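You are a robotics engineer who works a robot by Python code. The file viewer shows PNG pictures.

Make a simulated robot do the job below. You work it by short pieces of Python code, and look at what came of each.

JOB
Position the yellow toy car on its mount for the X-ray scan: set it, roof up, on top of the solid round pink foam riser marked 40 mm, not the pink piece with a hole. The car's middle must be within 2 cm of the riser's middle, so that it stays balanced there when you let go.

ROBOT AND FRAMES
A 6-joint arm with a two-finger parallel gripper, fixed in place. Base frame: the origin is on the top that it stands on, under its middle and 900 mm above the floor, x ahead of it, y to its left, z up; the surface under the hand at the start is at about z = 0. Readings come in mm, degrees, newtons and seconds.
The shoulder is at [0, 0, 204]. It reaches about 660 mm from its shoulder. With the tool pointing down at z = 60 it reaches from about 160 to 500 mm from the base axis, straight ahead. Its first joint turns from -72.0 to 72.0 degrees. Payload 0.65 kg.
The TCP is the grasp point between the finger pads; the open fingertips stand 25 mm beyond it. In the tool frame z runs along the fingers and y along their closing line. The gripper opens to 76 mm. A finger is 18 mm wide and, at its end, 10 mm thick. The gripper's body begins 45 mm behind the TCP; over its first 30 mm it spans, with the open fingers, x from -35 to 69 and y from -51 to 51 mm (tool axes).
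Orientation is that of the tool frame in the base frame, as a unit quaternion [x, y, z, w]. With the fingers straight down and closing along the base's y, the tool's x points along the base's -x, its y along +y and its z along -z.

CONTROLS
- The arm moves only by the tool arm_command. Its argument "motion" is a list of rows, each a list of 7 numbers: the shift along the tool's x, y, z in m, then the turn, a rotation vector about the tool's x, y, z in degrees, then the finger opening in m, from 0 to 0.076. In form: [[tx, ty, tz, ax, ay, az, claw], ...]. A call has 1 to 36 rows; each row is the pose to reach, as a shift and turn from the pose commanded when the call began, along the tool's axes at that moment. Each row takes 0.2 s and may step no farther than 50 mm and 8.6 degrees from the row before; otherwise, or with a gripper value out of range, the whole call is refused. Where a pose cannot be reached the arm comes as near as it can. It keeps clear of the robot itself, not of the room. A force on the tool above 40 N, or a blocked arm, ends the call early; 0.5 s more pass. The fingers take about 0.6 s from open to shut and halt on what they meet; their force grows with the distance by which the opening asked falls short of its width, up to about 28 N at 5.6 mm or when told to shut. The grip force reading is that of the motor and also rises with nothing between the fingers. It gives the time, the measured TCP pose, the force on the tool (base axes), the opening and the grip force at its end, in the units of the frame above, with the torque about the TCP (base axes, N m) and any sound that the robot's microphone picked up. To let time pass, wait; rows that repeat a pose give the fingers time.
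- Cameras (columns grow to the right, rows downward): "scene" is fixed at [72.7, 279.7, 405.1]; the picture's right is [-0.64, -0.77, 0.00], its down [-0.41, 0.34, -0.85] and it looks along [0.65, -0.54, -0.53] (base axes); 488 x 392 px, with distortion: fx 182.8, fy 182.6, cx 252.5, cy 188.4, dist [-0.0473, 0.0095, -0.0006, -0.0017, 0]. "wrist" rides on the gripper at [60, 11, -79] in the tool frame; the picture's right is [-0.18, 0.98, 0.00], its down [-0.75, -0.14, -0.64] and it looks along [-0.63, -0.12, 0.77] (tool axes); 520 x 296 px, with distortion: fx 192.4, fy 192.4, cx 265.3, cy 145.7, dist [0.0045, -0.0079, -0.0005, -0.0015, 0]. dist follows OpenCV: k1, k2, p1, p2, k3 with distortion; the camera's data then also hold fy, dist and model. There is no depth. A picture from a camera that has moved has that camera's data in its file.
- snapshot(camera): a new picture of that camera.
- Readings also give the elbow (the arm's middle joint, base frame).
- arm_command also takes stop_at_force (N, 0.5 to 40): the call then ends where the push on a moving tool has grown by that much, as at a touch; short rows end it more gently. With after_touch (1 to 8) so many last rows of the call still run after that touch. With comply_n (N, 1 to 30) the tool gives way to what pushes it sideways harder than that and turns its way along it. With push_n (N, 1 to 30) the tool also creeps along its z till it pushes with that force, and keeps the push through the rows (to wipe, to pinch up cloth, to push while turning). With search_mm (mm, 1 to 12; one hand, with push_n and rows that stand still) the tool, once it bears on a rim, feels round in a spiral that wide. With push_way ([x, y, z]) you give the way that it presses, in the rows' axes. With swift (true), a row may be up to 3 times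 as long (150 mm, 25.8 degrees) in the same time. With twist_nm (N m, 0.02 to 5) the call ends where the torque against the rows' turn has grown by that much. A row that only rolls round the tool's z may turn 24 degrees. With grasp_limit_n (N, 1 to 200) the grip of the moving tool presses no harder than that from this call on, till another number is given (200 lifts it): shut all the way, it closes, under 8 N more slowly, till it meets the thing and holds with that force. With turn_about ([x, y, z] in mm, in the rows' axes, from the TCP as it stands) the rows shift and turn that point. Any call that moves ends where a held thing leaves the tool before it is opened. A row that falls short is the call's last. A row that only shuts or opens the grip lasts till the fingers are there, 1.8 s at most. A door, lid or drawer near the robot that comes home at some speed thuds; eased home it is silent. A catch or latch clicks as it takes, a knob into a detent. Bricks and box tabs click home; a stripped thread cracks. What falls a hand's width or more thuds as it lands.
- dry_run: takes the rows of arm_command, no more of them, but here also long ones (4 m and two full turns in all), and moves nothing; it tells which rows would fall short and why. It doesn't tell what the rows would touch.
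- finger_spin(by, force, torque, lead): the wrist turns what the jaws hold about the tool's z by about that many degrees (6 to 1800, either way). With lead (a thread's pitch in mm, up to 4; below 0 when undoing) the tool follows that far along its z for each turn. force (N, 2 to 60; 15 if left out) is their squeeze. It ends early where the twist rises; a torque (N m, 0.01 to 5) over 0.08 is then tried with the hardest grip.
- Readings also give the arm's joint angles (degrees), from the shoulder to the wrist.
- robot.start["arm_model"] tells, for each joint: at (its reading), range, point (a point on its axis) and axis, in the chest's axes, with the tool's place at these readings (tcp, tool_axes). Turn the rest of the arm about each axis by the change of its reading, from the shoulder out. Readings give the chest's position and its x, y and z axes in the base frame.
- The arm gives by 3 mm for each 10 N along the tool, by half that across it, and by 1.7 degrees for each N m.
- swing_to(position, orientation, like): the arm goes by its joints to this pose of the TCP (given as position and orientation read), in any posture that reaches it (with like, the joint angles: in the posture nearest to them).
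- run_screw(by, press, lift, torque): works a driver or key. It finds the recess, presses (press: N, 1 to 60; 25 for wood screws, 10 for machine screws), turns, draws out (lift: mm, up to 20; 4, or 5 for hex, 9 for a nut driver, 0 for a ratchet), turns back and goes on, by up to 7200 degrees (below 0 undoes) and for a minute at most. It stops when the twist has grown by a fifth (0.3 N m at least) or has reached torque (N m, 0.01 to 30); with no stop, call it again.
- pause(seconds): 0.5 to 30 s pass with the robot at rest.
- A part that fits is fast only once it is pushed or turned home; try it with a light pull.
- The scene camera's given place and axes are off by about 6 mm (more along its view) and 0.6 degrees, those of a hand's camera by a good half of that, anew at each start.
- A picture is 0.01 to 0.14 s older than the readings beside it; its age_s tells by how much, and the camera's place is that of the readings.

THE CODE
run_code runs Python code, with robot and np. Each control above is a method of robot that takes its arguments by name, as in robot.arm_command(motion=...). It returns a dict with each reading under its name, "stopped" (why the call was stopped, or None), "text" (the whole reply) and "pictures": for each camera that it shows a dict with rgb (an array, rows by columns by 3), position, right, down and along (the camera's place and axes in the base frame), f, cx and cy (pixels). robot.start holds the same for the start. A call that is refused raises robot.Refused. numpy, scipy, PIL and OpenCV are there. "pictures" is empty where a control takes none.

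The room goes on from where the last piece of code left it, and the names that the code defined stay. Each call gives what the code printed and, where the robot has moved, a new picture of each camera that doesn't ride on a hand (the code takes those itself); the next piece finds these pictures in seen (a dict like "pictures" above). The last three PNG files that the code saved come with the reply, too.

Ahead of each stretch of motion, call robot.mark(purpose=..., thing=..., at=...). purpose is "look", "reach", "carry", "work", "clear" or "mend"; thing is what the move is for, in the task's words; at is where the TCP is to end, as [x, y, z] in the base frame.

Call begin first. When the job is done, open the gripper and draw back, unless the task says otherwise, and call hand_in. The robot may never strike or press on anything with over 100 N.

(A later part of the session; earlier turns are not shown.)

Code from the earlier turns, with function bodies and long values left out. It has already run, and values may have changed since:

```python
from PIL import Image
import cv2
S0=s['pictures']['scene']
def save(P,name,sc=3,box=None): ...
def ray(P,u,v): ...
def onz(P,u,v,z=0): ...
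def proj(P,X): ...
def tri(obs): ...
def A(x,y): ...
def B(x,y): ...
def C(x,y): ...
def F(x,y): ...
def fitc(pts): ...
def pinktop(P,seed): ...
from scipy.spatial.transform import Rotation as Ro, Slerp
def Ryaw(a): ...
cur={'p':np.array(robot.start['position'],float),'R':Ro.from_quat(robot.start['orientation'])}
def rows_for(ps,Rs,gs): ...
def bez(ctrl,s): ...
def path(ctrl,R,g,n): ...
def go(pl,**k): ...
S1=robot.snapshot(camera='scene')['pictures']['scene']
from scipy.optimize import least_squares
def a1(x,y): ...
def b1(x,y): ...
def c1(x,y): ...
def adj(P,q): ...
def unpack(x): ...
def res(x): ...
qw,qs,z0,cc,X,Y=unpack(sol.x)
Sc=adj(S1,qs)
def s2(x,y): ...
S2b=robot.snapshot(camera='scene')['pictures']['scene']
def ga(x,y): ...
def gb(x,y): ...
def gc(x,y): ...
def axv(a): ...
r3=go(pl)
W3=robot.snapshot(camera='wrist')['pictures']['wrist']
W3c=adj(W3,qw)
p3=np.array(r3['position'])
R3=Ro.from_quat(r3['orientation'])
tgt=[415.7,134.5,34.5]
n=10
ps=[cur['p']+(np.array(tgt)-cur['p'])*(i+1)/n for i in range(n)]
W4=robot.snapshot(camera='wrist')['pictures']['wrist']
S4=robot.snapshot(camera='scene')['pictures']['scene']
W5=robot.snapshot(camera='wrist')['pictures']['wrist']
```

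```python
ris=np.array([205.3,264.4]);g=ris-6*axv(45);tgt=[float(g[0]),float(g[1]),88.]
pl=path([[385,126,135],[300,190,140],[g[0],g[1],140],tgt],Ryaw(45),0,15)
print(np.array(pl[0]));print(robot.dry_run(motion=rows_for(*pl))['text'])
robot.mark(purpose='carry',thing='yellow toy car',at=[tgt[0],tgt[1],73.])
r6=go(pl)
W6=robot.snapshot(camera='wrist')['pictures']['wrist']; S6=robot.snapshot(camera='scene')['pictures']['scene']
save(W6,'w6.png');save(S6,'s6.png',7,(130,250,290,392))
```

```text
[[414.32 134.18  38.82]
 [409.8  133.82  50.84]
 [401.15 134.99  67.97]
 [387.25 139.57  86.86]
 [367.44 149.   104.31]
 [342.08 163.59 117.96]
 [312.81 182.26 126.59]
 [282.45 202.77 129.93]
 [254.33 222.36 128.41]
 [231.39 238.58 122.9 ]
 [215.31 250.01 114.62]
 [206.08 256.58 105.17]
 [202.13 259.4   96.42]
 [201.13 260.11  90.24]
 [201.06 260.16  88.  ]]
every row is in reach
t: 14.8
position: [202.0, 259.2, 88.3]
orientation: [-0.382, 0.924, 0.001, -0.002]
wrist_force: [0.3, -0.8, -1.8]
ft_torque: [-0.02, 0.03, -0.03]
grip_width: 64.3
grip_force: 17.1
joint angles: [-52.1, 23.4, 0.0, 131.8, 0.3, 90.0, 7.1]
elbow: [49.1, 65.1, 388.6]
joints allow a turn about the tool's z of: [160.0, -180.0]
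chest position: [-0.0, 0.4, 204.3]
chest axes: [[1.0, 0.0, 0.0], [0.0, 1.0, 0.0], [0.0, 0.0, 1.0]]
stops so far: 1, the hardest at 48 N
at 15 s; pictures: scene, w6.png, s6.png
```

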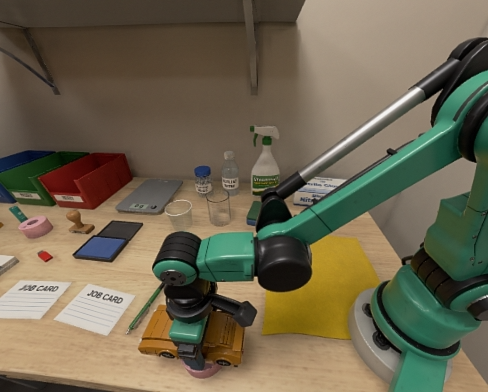

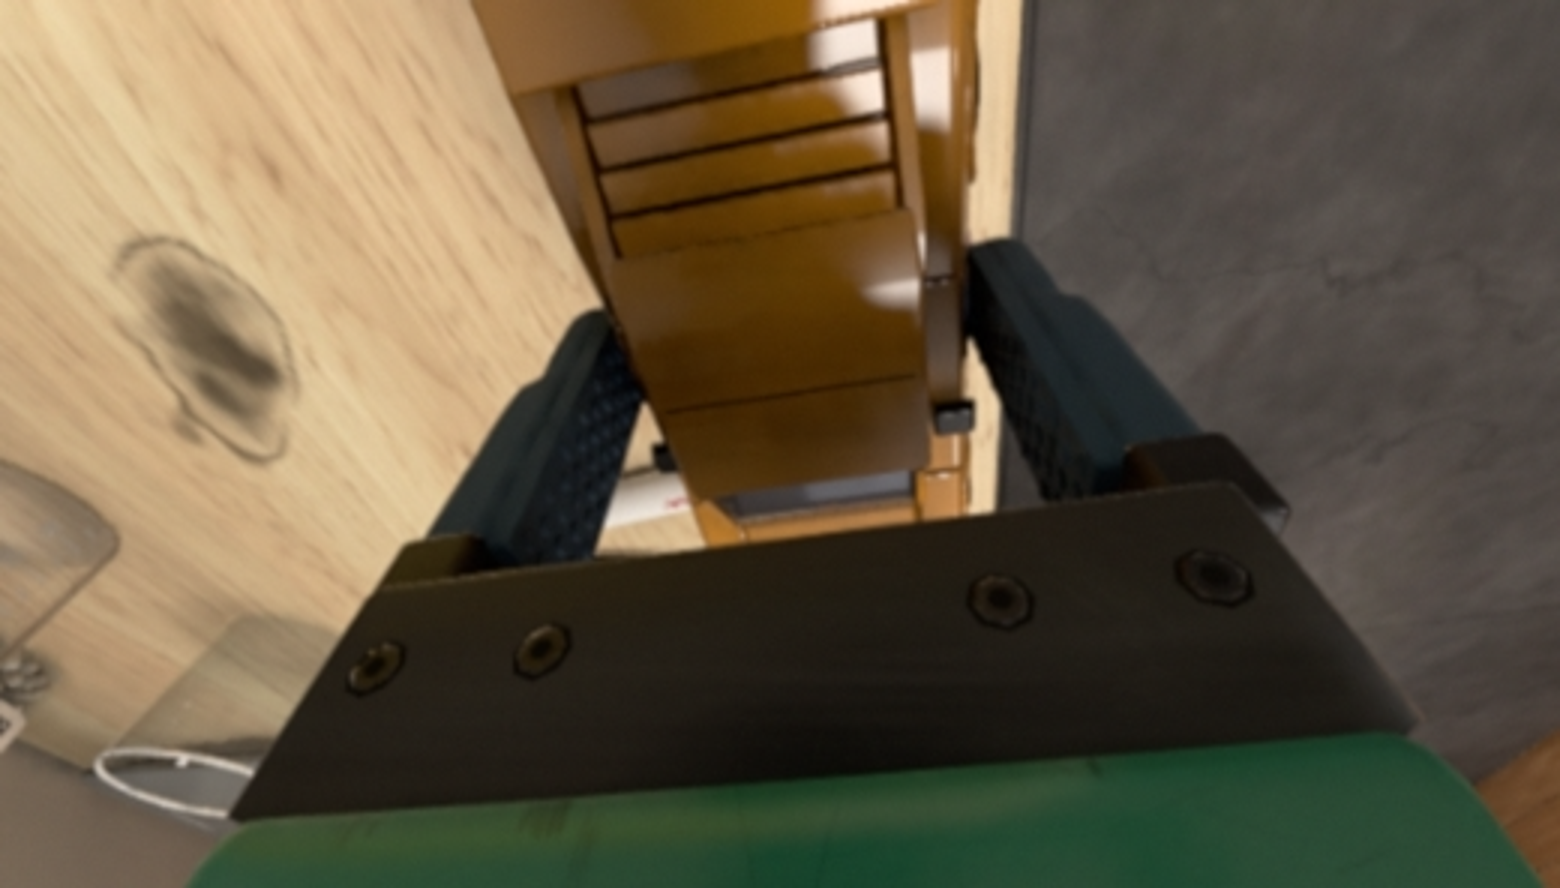

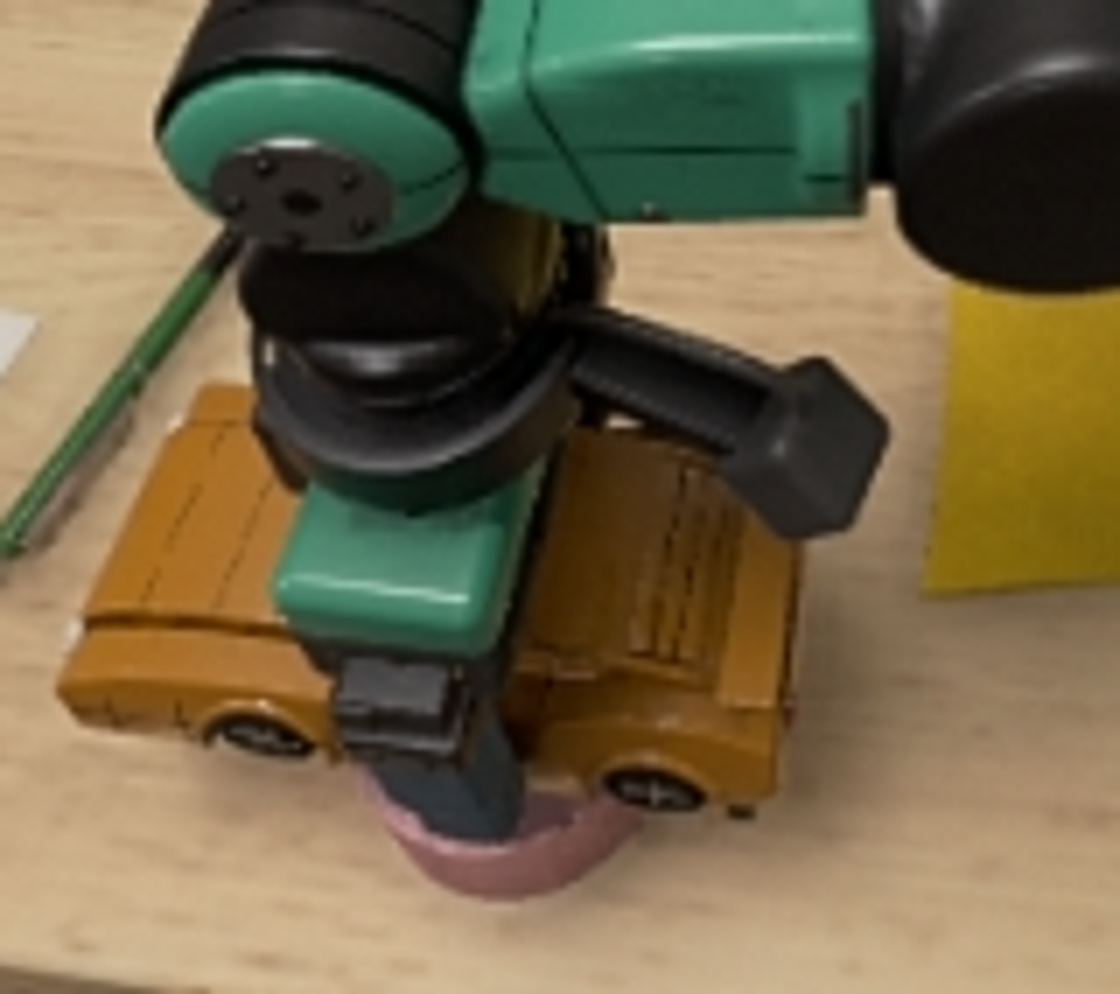

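```python
def s6(x,y): return (130+x/7-.5,250+y/7-.5)
print('riser base pts dist',[round(float(np.linalg.norm(onz(Sc,*s6(*p),0)[:2]-ris)),1) for p in [(420,870),(460,893),(500,900),(550,890),(600,862),(635,830)]])
h1,h2=onz(Sc,*s6(260,737),64),onz(Sc,*s6(655,792),64)
a=axv(45);l=axv(135)
for n,P in [('front hub',h1),('rear hub',h2),('front',onz(Sc,*s6(57,690),74)),('rear',onz(Sc,*s6(783,740),74)),('front far',onz(Sc,*s6(203,385),77)),('tip',onz(Sc,*s6(472,840),63.3))]:
    print(n,(P[:2]-ris)@a,(P[:2]-ris)@l)
print((np.array(r6['position'][:2])-ris)@a,(np.array(r6['position'][:2])-ris)@l)
```

```text
riser base pts dist [40.0, 39.7, 39.5, 39.2, 39.2, 39.5]
front hub 40.96554744466863 30.359149621646008
rear hub -42.709474715959 30.64024871491722
front 82.61093373740552 29.784661187158054
rear -67.95470228736694 22.33505490957918
front far 81.21143551515802 -29.836087816917924
tip -8.129165682995533 41.30773580294384
-6.010407640085654 -1.3435028842544248
at 15 s; pictures: none, as the robot has not moved
```

```python
zs=[84,80,77.5,76,74.7,73.4,72.1,70.8,69.5,68.2,67]
ps=[np.array([cur['p'][0],cur['p'][1],z]) for z in zs]
robot.mark(purpose='carry',thing='yellow toy car',at=[201.1,260.2,72.])
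r7=go((ps,[cur['R']]*len(ps),[0]*len(ps)),stop_at_force=3)
W7=robot.snapshot(camera='wrist')['pictures']['wrist']; S7=robot.snapshot(camera='scene')['pictures']['scene']
save(W7,'w7.png',2);save(S7,'s7.png',7,(130,250,290,392))
```

```text
t: 17.4
position: [201.0, 260.6, 70.8]
orientation: [-0.382, 0.924, 0.001, -0.002]
wrist_force: [-1.3, 1.0, 0.2]
ft_torque: [-0.02, 0.0, 0.03]
grip_width: 64.3
grip_force: 16.7
joint angles: [-52.1, 27.0, 0.0, 136.5, 0.2, 90.0, 7.2]
elbow: [54.2, 72.0, 379.6]
joints allow a turn about the tool's z of: [160.0, -180.0]
chest position: [-0.0, 0.4, 204.3]
chest axes: [[1.0, 0.0, 0.0], [0.0, 1.0, 0.0], [0.0, 0.0, 1.0]]
stops so far: 1, the hardest at 48 N
stopped in row 10: the force on the tool changed by as much as was asked; the commanded pose now lies on the row's line, as far along as the tool got
at 17 s; pictures: scene, w7.png, s7.png
```

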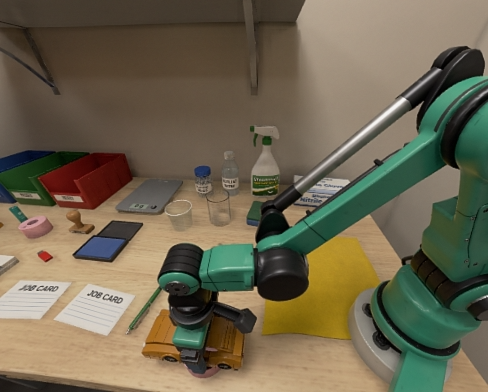

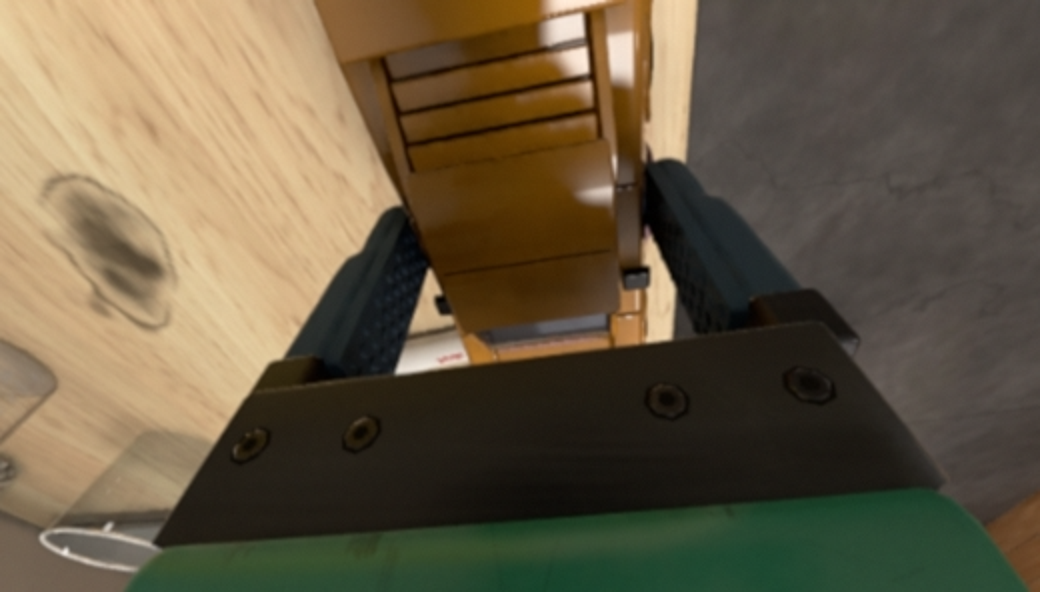

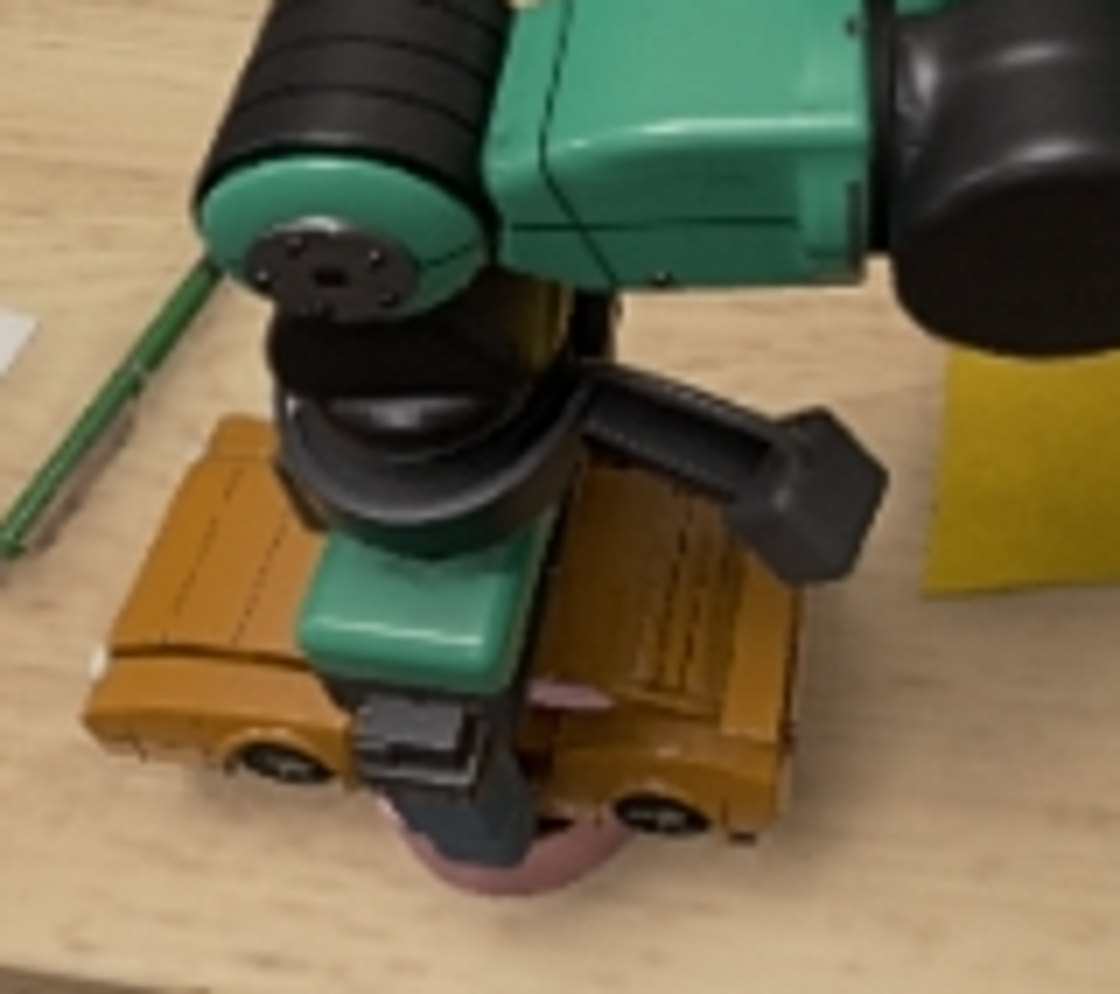

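```python
robot.mark(purpose='clear',thing='yellow toy car',at=[215.,185.,185.])
r8=go(([cur['p']],[cur['R']],[76]))
W8=robot.snapshot(camera='wrist')['pictures']['wrist']; S8=robot.snapshot(camera='scene')['pictures']['scene']
save(W8,'w8.png',2);save(S8,'s8.png',7,(130,250,290,392))
```

```text
t: 18.1
position: [201.0, 260.6, 70.8]
orientation: [-0.382, 0.924, 0.001, -0.002]
wrist_force: [0.6, 0.7, -0.8]
mean force: [0.08, 0.07, 0.04]
ft_torque: [0.01, 0.0, -0.04]
grip_width: 76.2
grip_force: 0.2
joint angles: [-52.1, 27.0, 0.0, 136.5, 0.2, 90.0, 7.2]
elbow: [54.2, 72.0, 379.6]
joints allow a turn about the tool's z of: [160.0, -180.0]
chest position: [-0.0, 0.4, 204.3]
chest axes: [[1.0, 0.0, 0.0], [0.0, 1.0, 0.0], [0.0, 0.0, 1.0]]
stops so far: 1, the hardest at 48 N
at 18 s; pictures: scene, w8.png, s8.png
```

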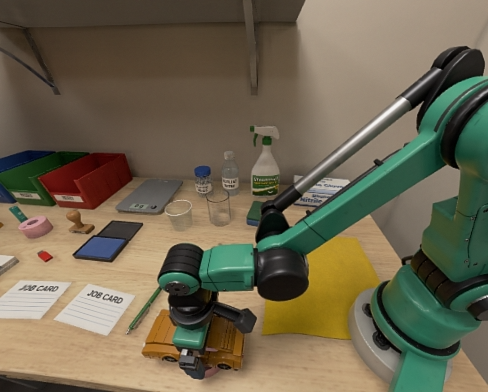

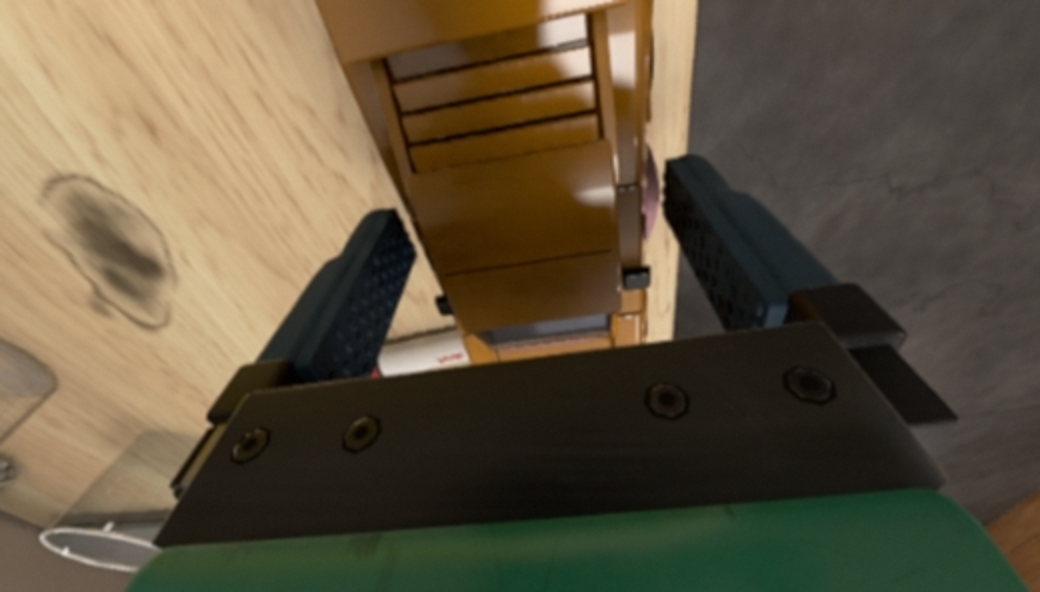

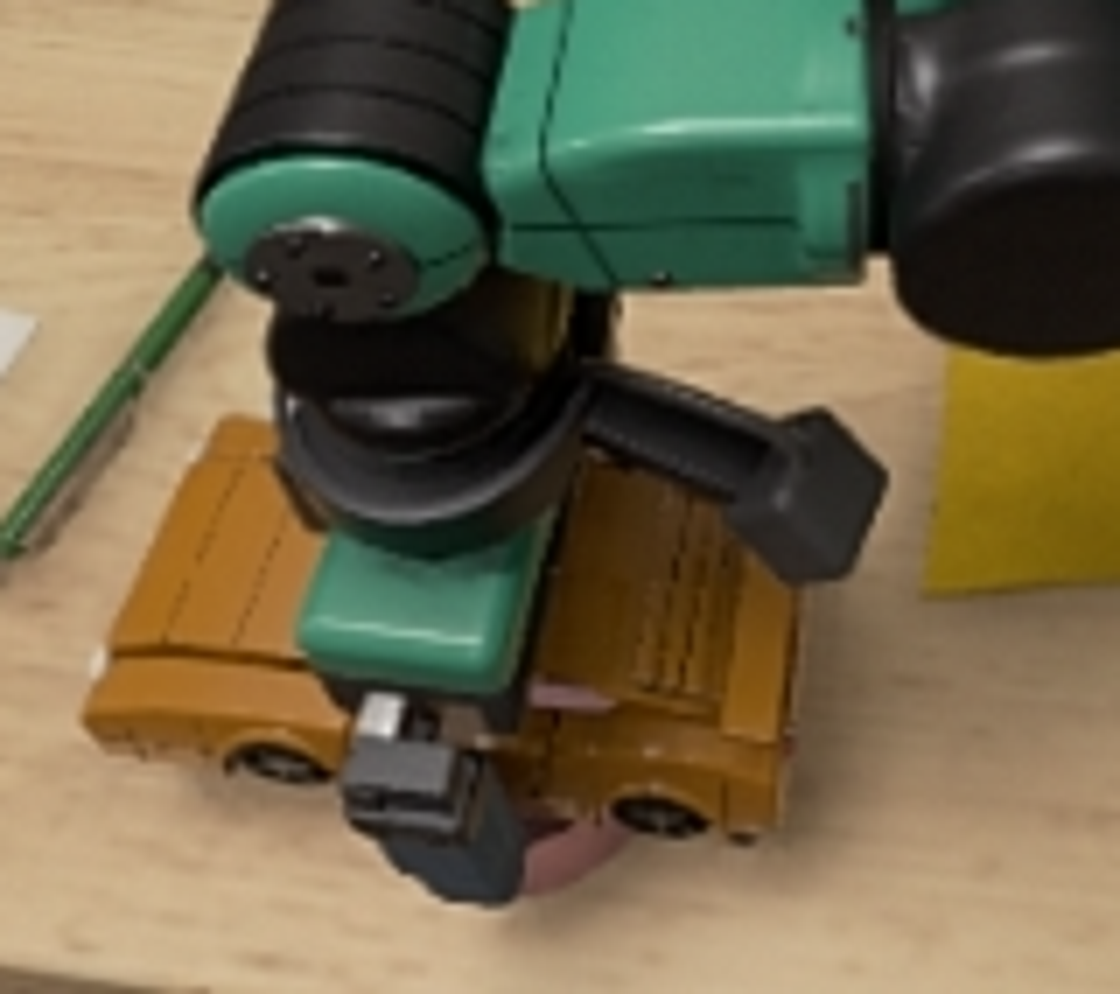

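```python
p=cur['p'].copy();end=np.array([215.,185.,185.])
ps=[np.array([p[0],p[1],z]) for z in (75,86,103,122)]+[bez([[p[0],p[1],122],[p[0],p[1],175],end],s) for s in (.22,.45,.67,.85,.96,1)]
r9=go((ps,[cur['R']]*len(ps),[76]*len(ps)))
W9=robot.snapshot(camera='wrist')['pictures']['wrist']; S9=robot.snapshot(camera='scene')['pictures']['scene']
save(W9,'w9.png',3);save(S9,'s9.png',7,(130,250,290,392))
d=np.abs(np.asarray(S9['rgb'],float)-np.asarray(S1['rgb'],float)).mean(2)
Image.fromarray(np.clip(d*5,0,255).astype(np.uint8)).resize((976,784)).save('d.png')
```

```text
t: 20.5
position: [217.0, 183.7, 186.2]
orientation: [-0.383, 0.924, 0.001, -0.001]
wrist_force: [0.3, -0.5, -0.2]
ft_torque: [0.01, -0.02, -0.01]
grip_width: 76.2
grip_force: 0.1
joint angles: [-40.4, -2.8, 0.0, 105.1, 0.2, 90.1, -4.6]
elbow: [-7.1, -4.1, 403.8]
joints allow a turn about the tool's z of: [170.0, -160.0]
chest position: [-0.0, 0.4, 204.3]
chest axes: [[1.0, 0.0, 0.0], [0.0, 1.0, 0.0], [0.0, 0.0, 1.0]]
stops so far: 1, the hardest at 48 N
at 21 s; pictures: scene, w9.png, s9.png, d.png
```

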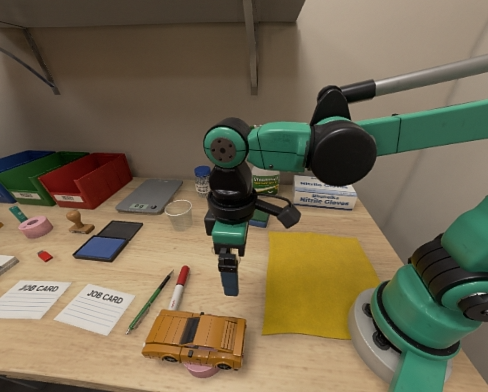

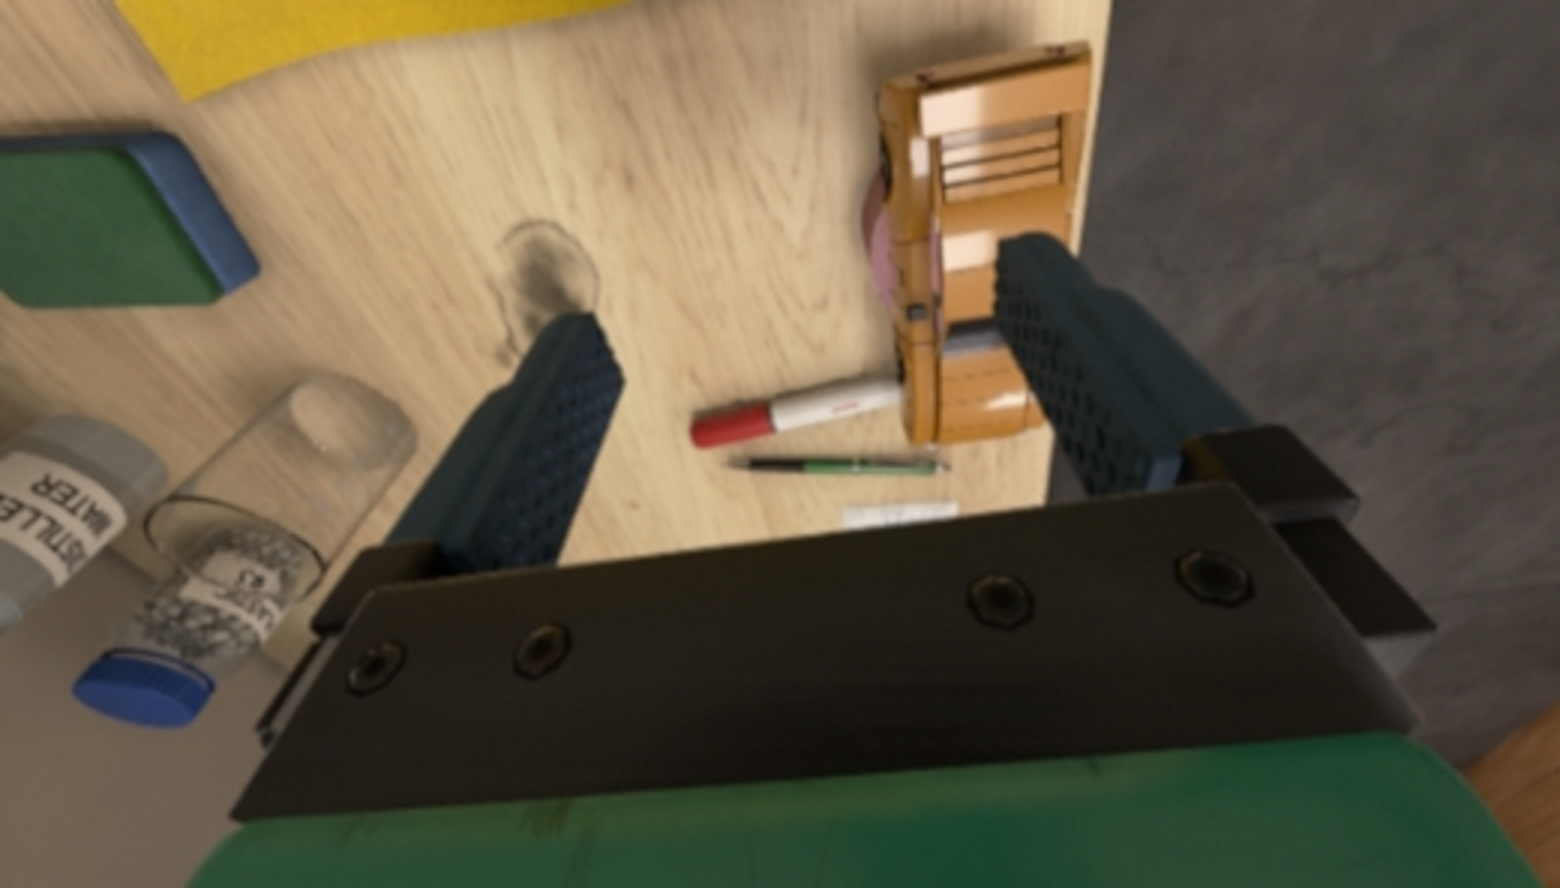

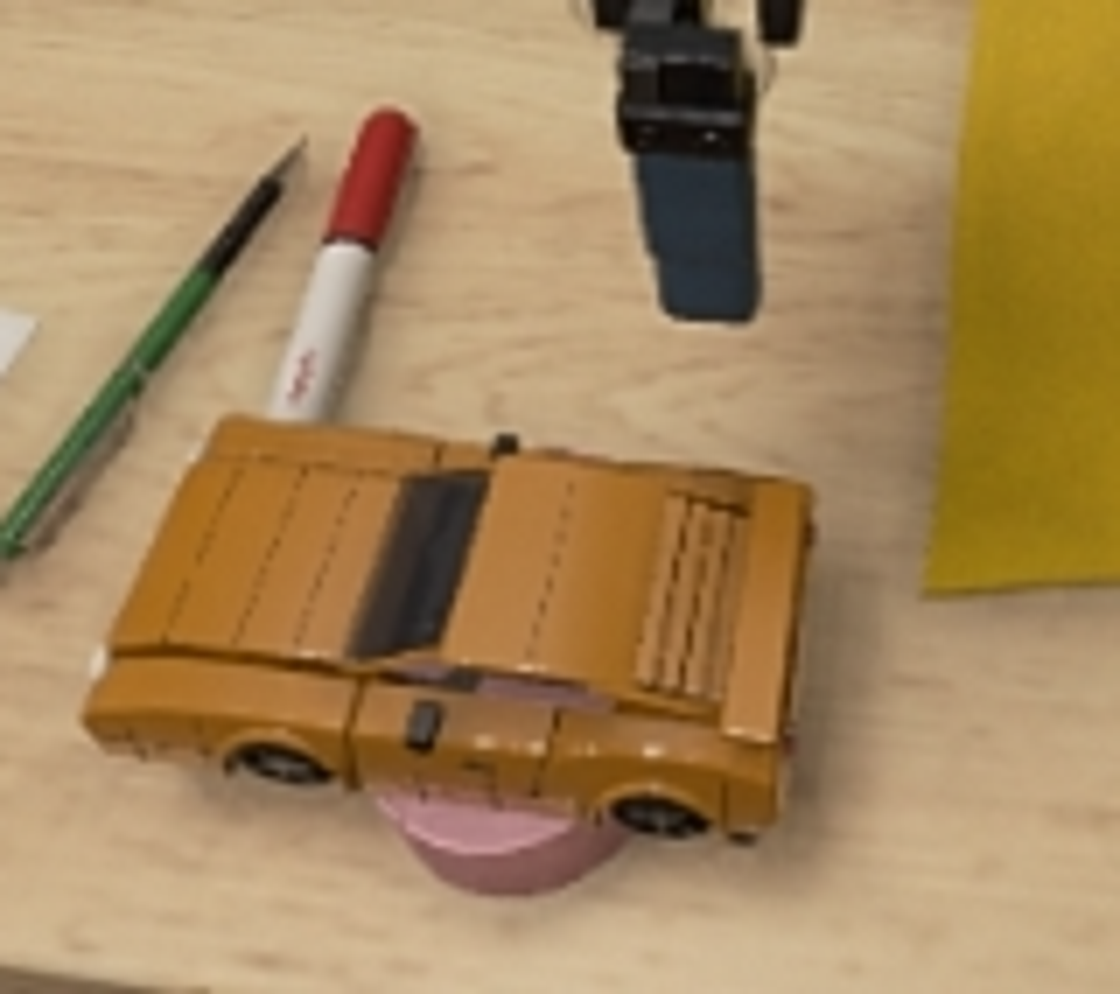

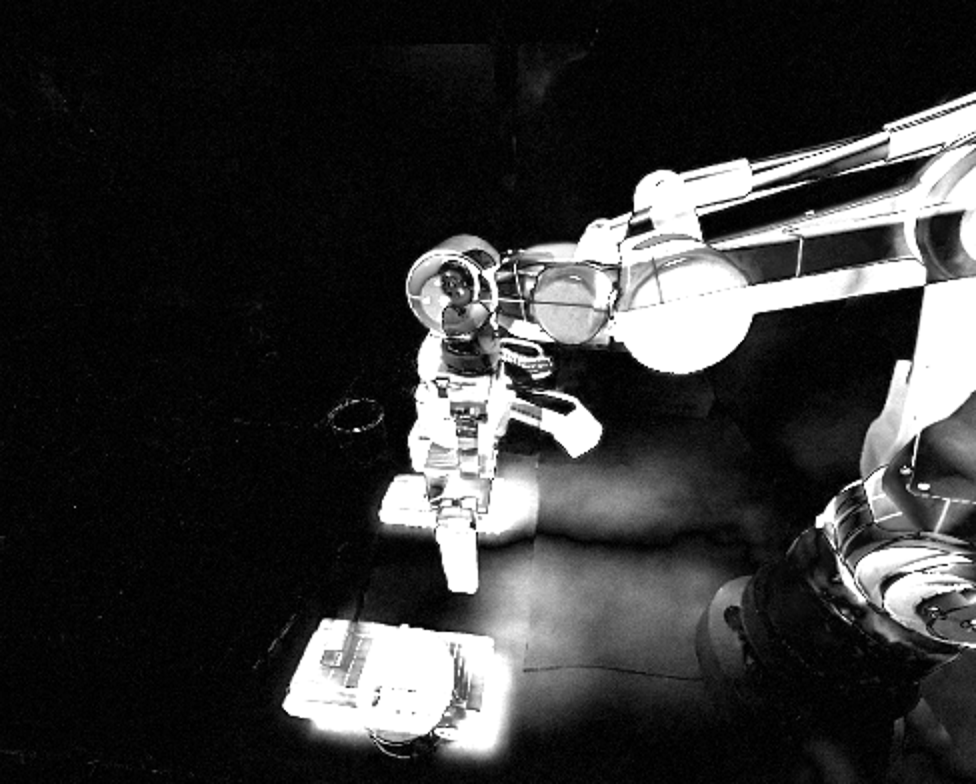

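```python
W9c=adj(W9,qw)
pts=np.array([onz(Sc,*s6(*p),0)[:2] for p in [(420,866),(460,889),(500,896),(550,887),(600,857),(625,835)]])
rc=least_squares(lambda c:np.linalg.norm(pts-c,axis=1)-39.5,ris).x
cs=np.array([onz(Sc,*s6(82,718),57),onz(Sc,*s6(222,420),59),onz(W9c,*F(885,82),57),onz(W9c,*F(1088,42),57)])
print('riser',rc,'car',cs.mean(0),'offset',np.linalg.norm(cs.mean(0)[:2]-rc))
print('mirror height',tri([(Sc,*s6(505,445)),(W9c,*F(916,312))]))
def gcrop(P): return np.asarray(P['rgb'],np.float32).mean(2)[196:222,160:196].copy()
for n,P in (('S1',S1),('S2',S2b),('S9',S9)):
    print(n,cv2.findTransformECC(gcrop(S0),gcrop(P),np.eye(2,3,dtype=np.float32),cv2.MOTION_TRANSLATION)[1][:,2])
```

```text
riser [206.35 264.72] car [211.01 268.25  57.5 ] offset 5.847944905461497
mirror height (array([230.42, 248.87,  65.95]), [0.5, 0.5])
S1 [-0.09  0.07]
S2 [-0.02 -0.19]
S9 [-0.15 -0.09]
at 21 s; pictures: none, as the robot has not moved
```

Request:
hand_in()

```text
Handed in.
```

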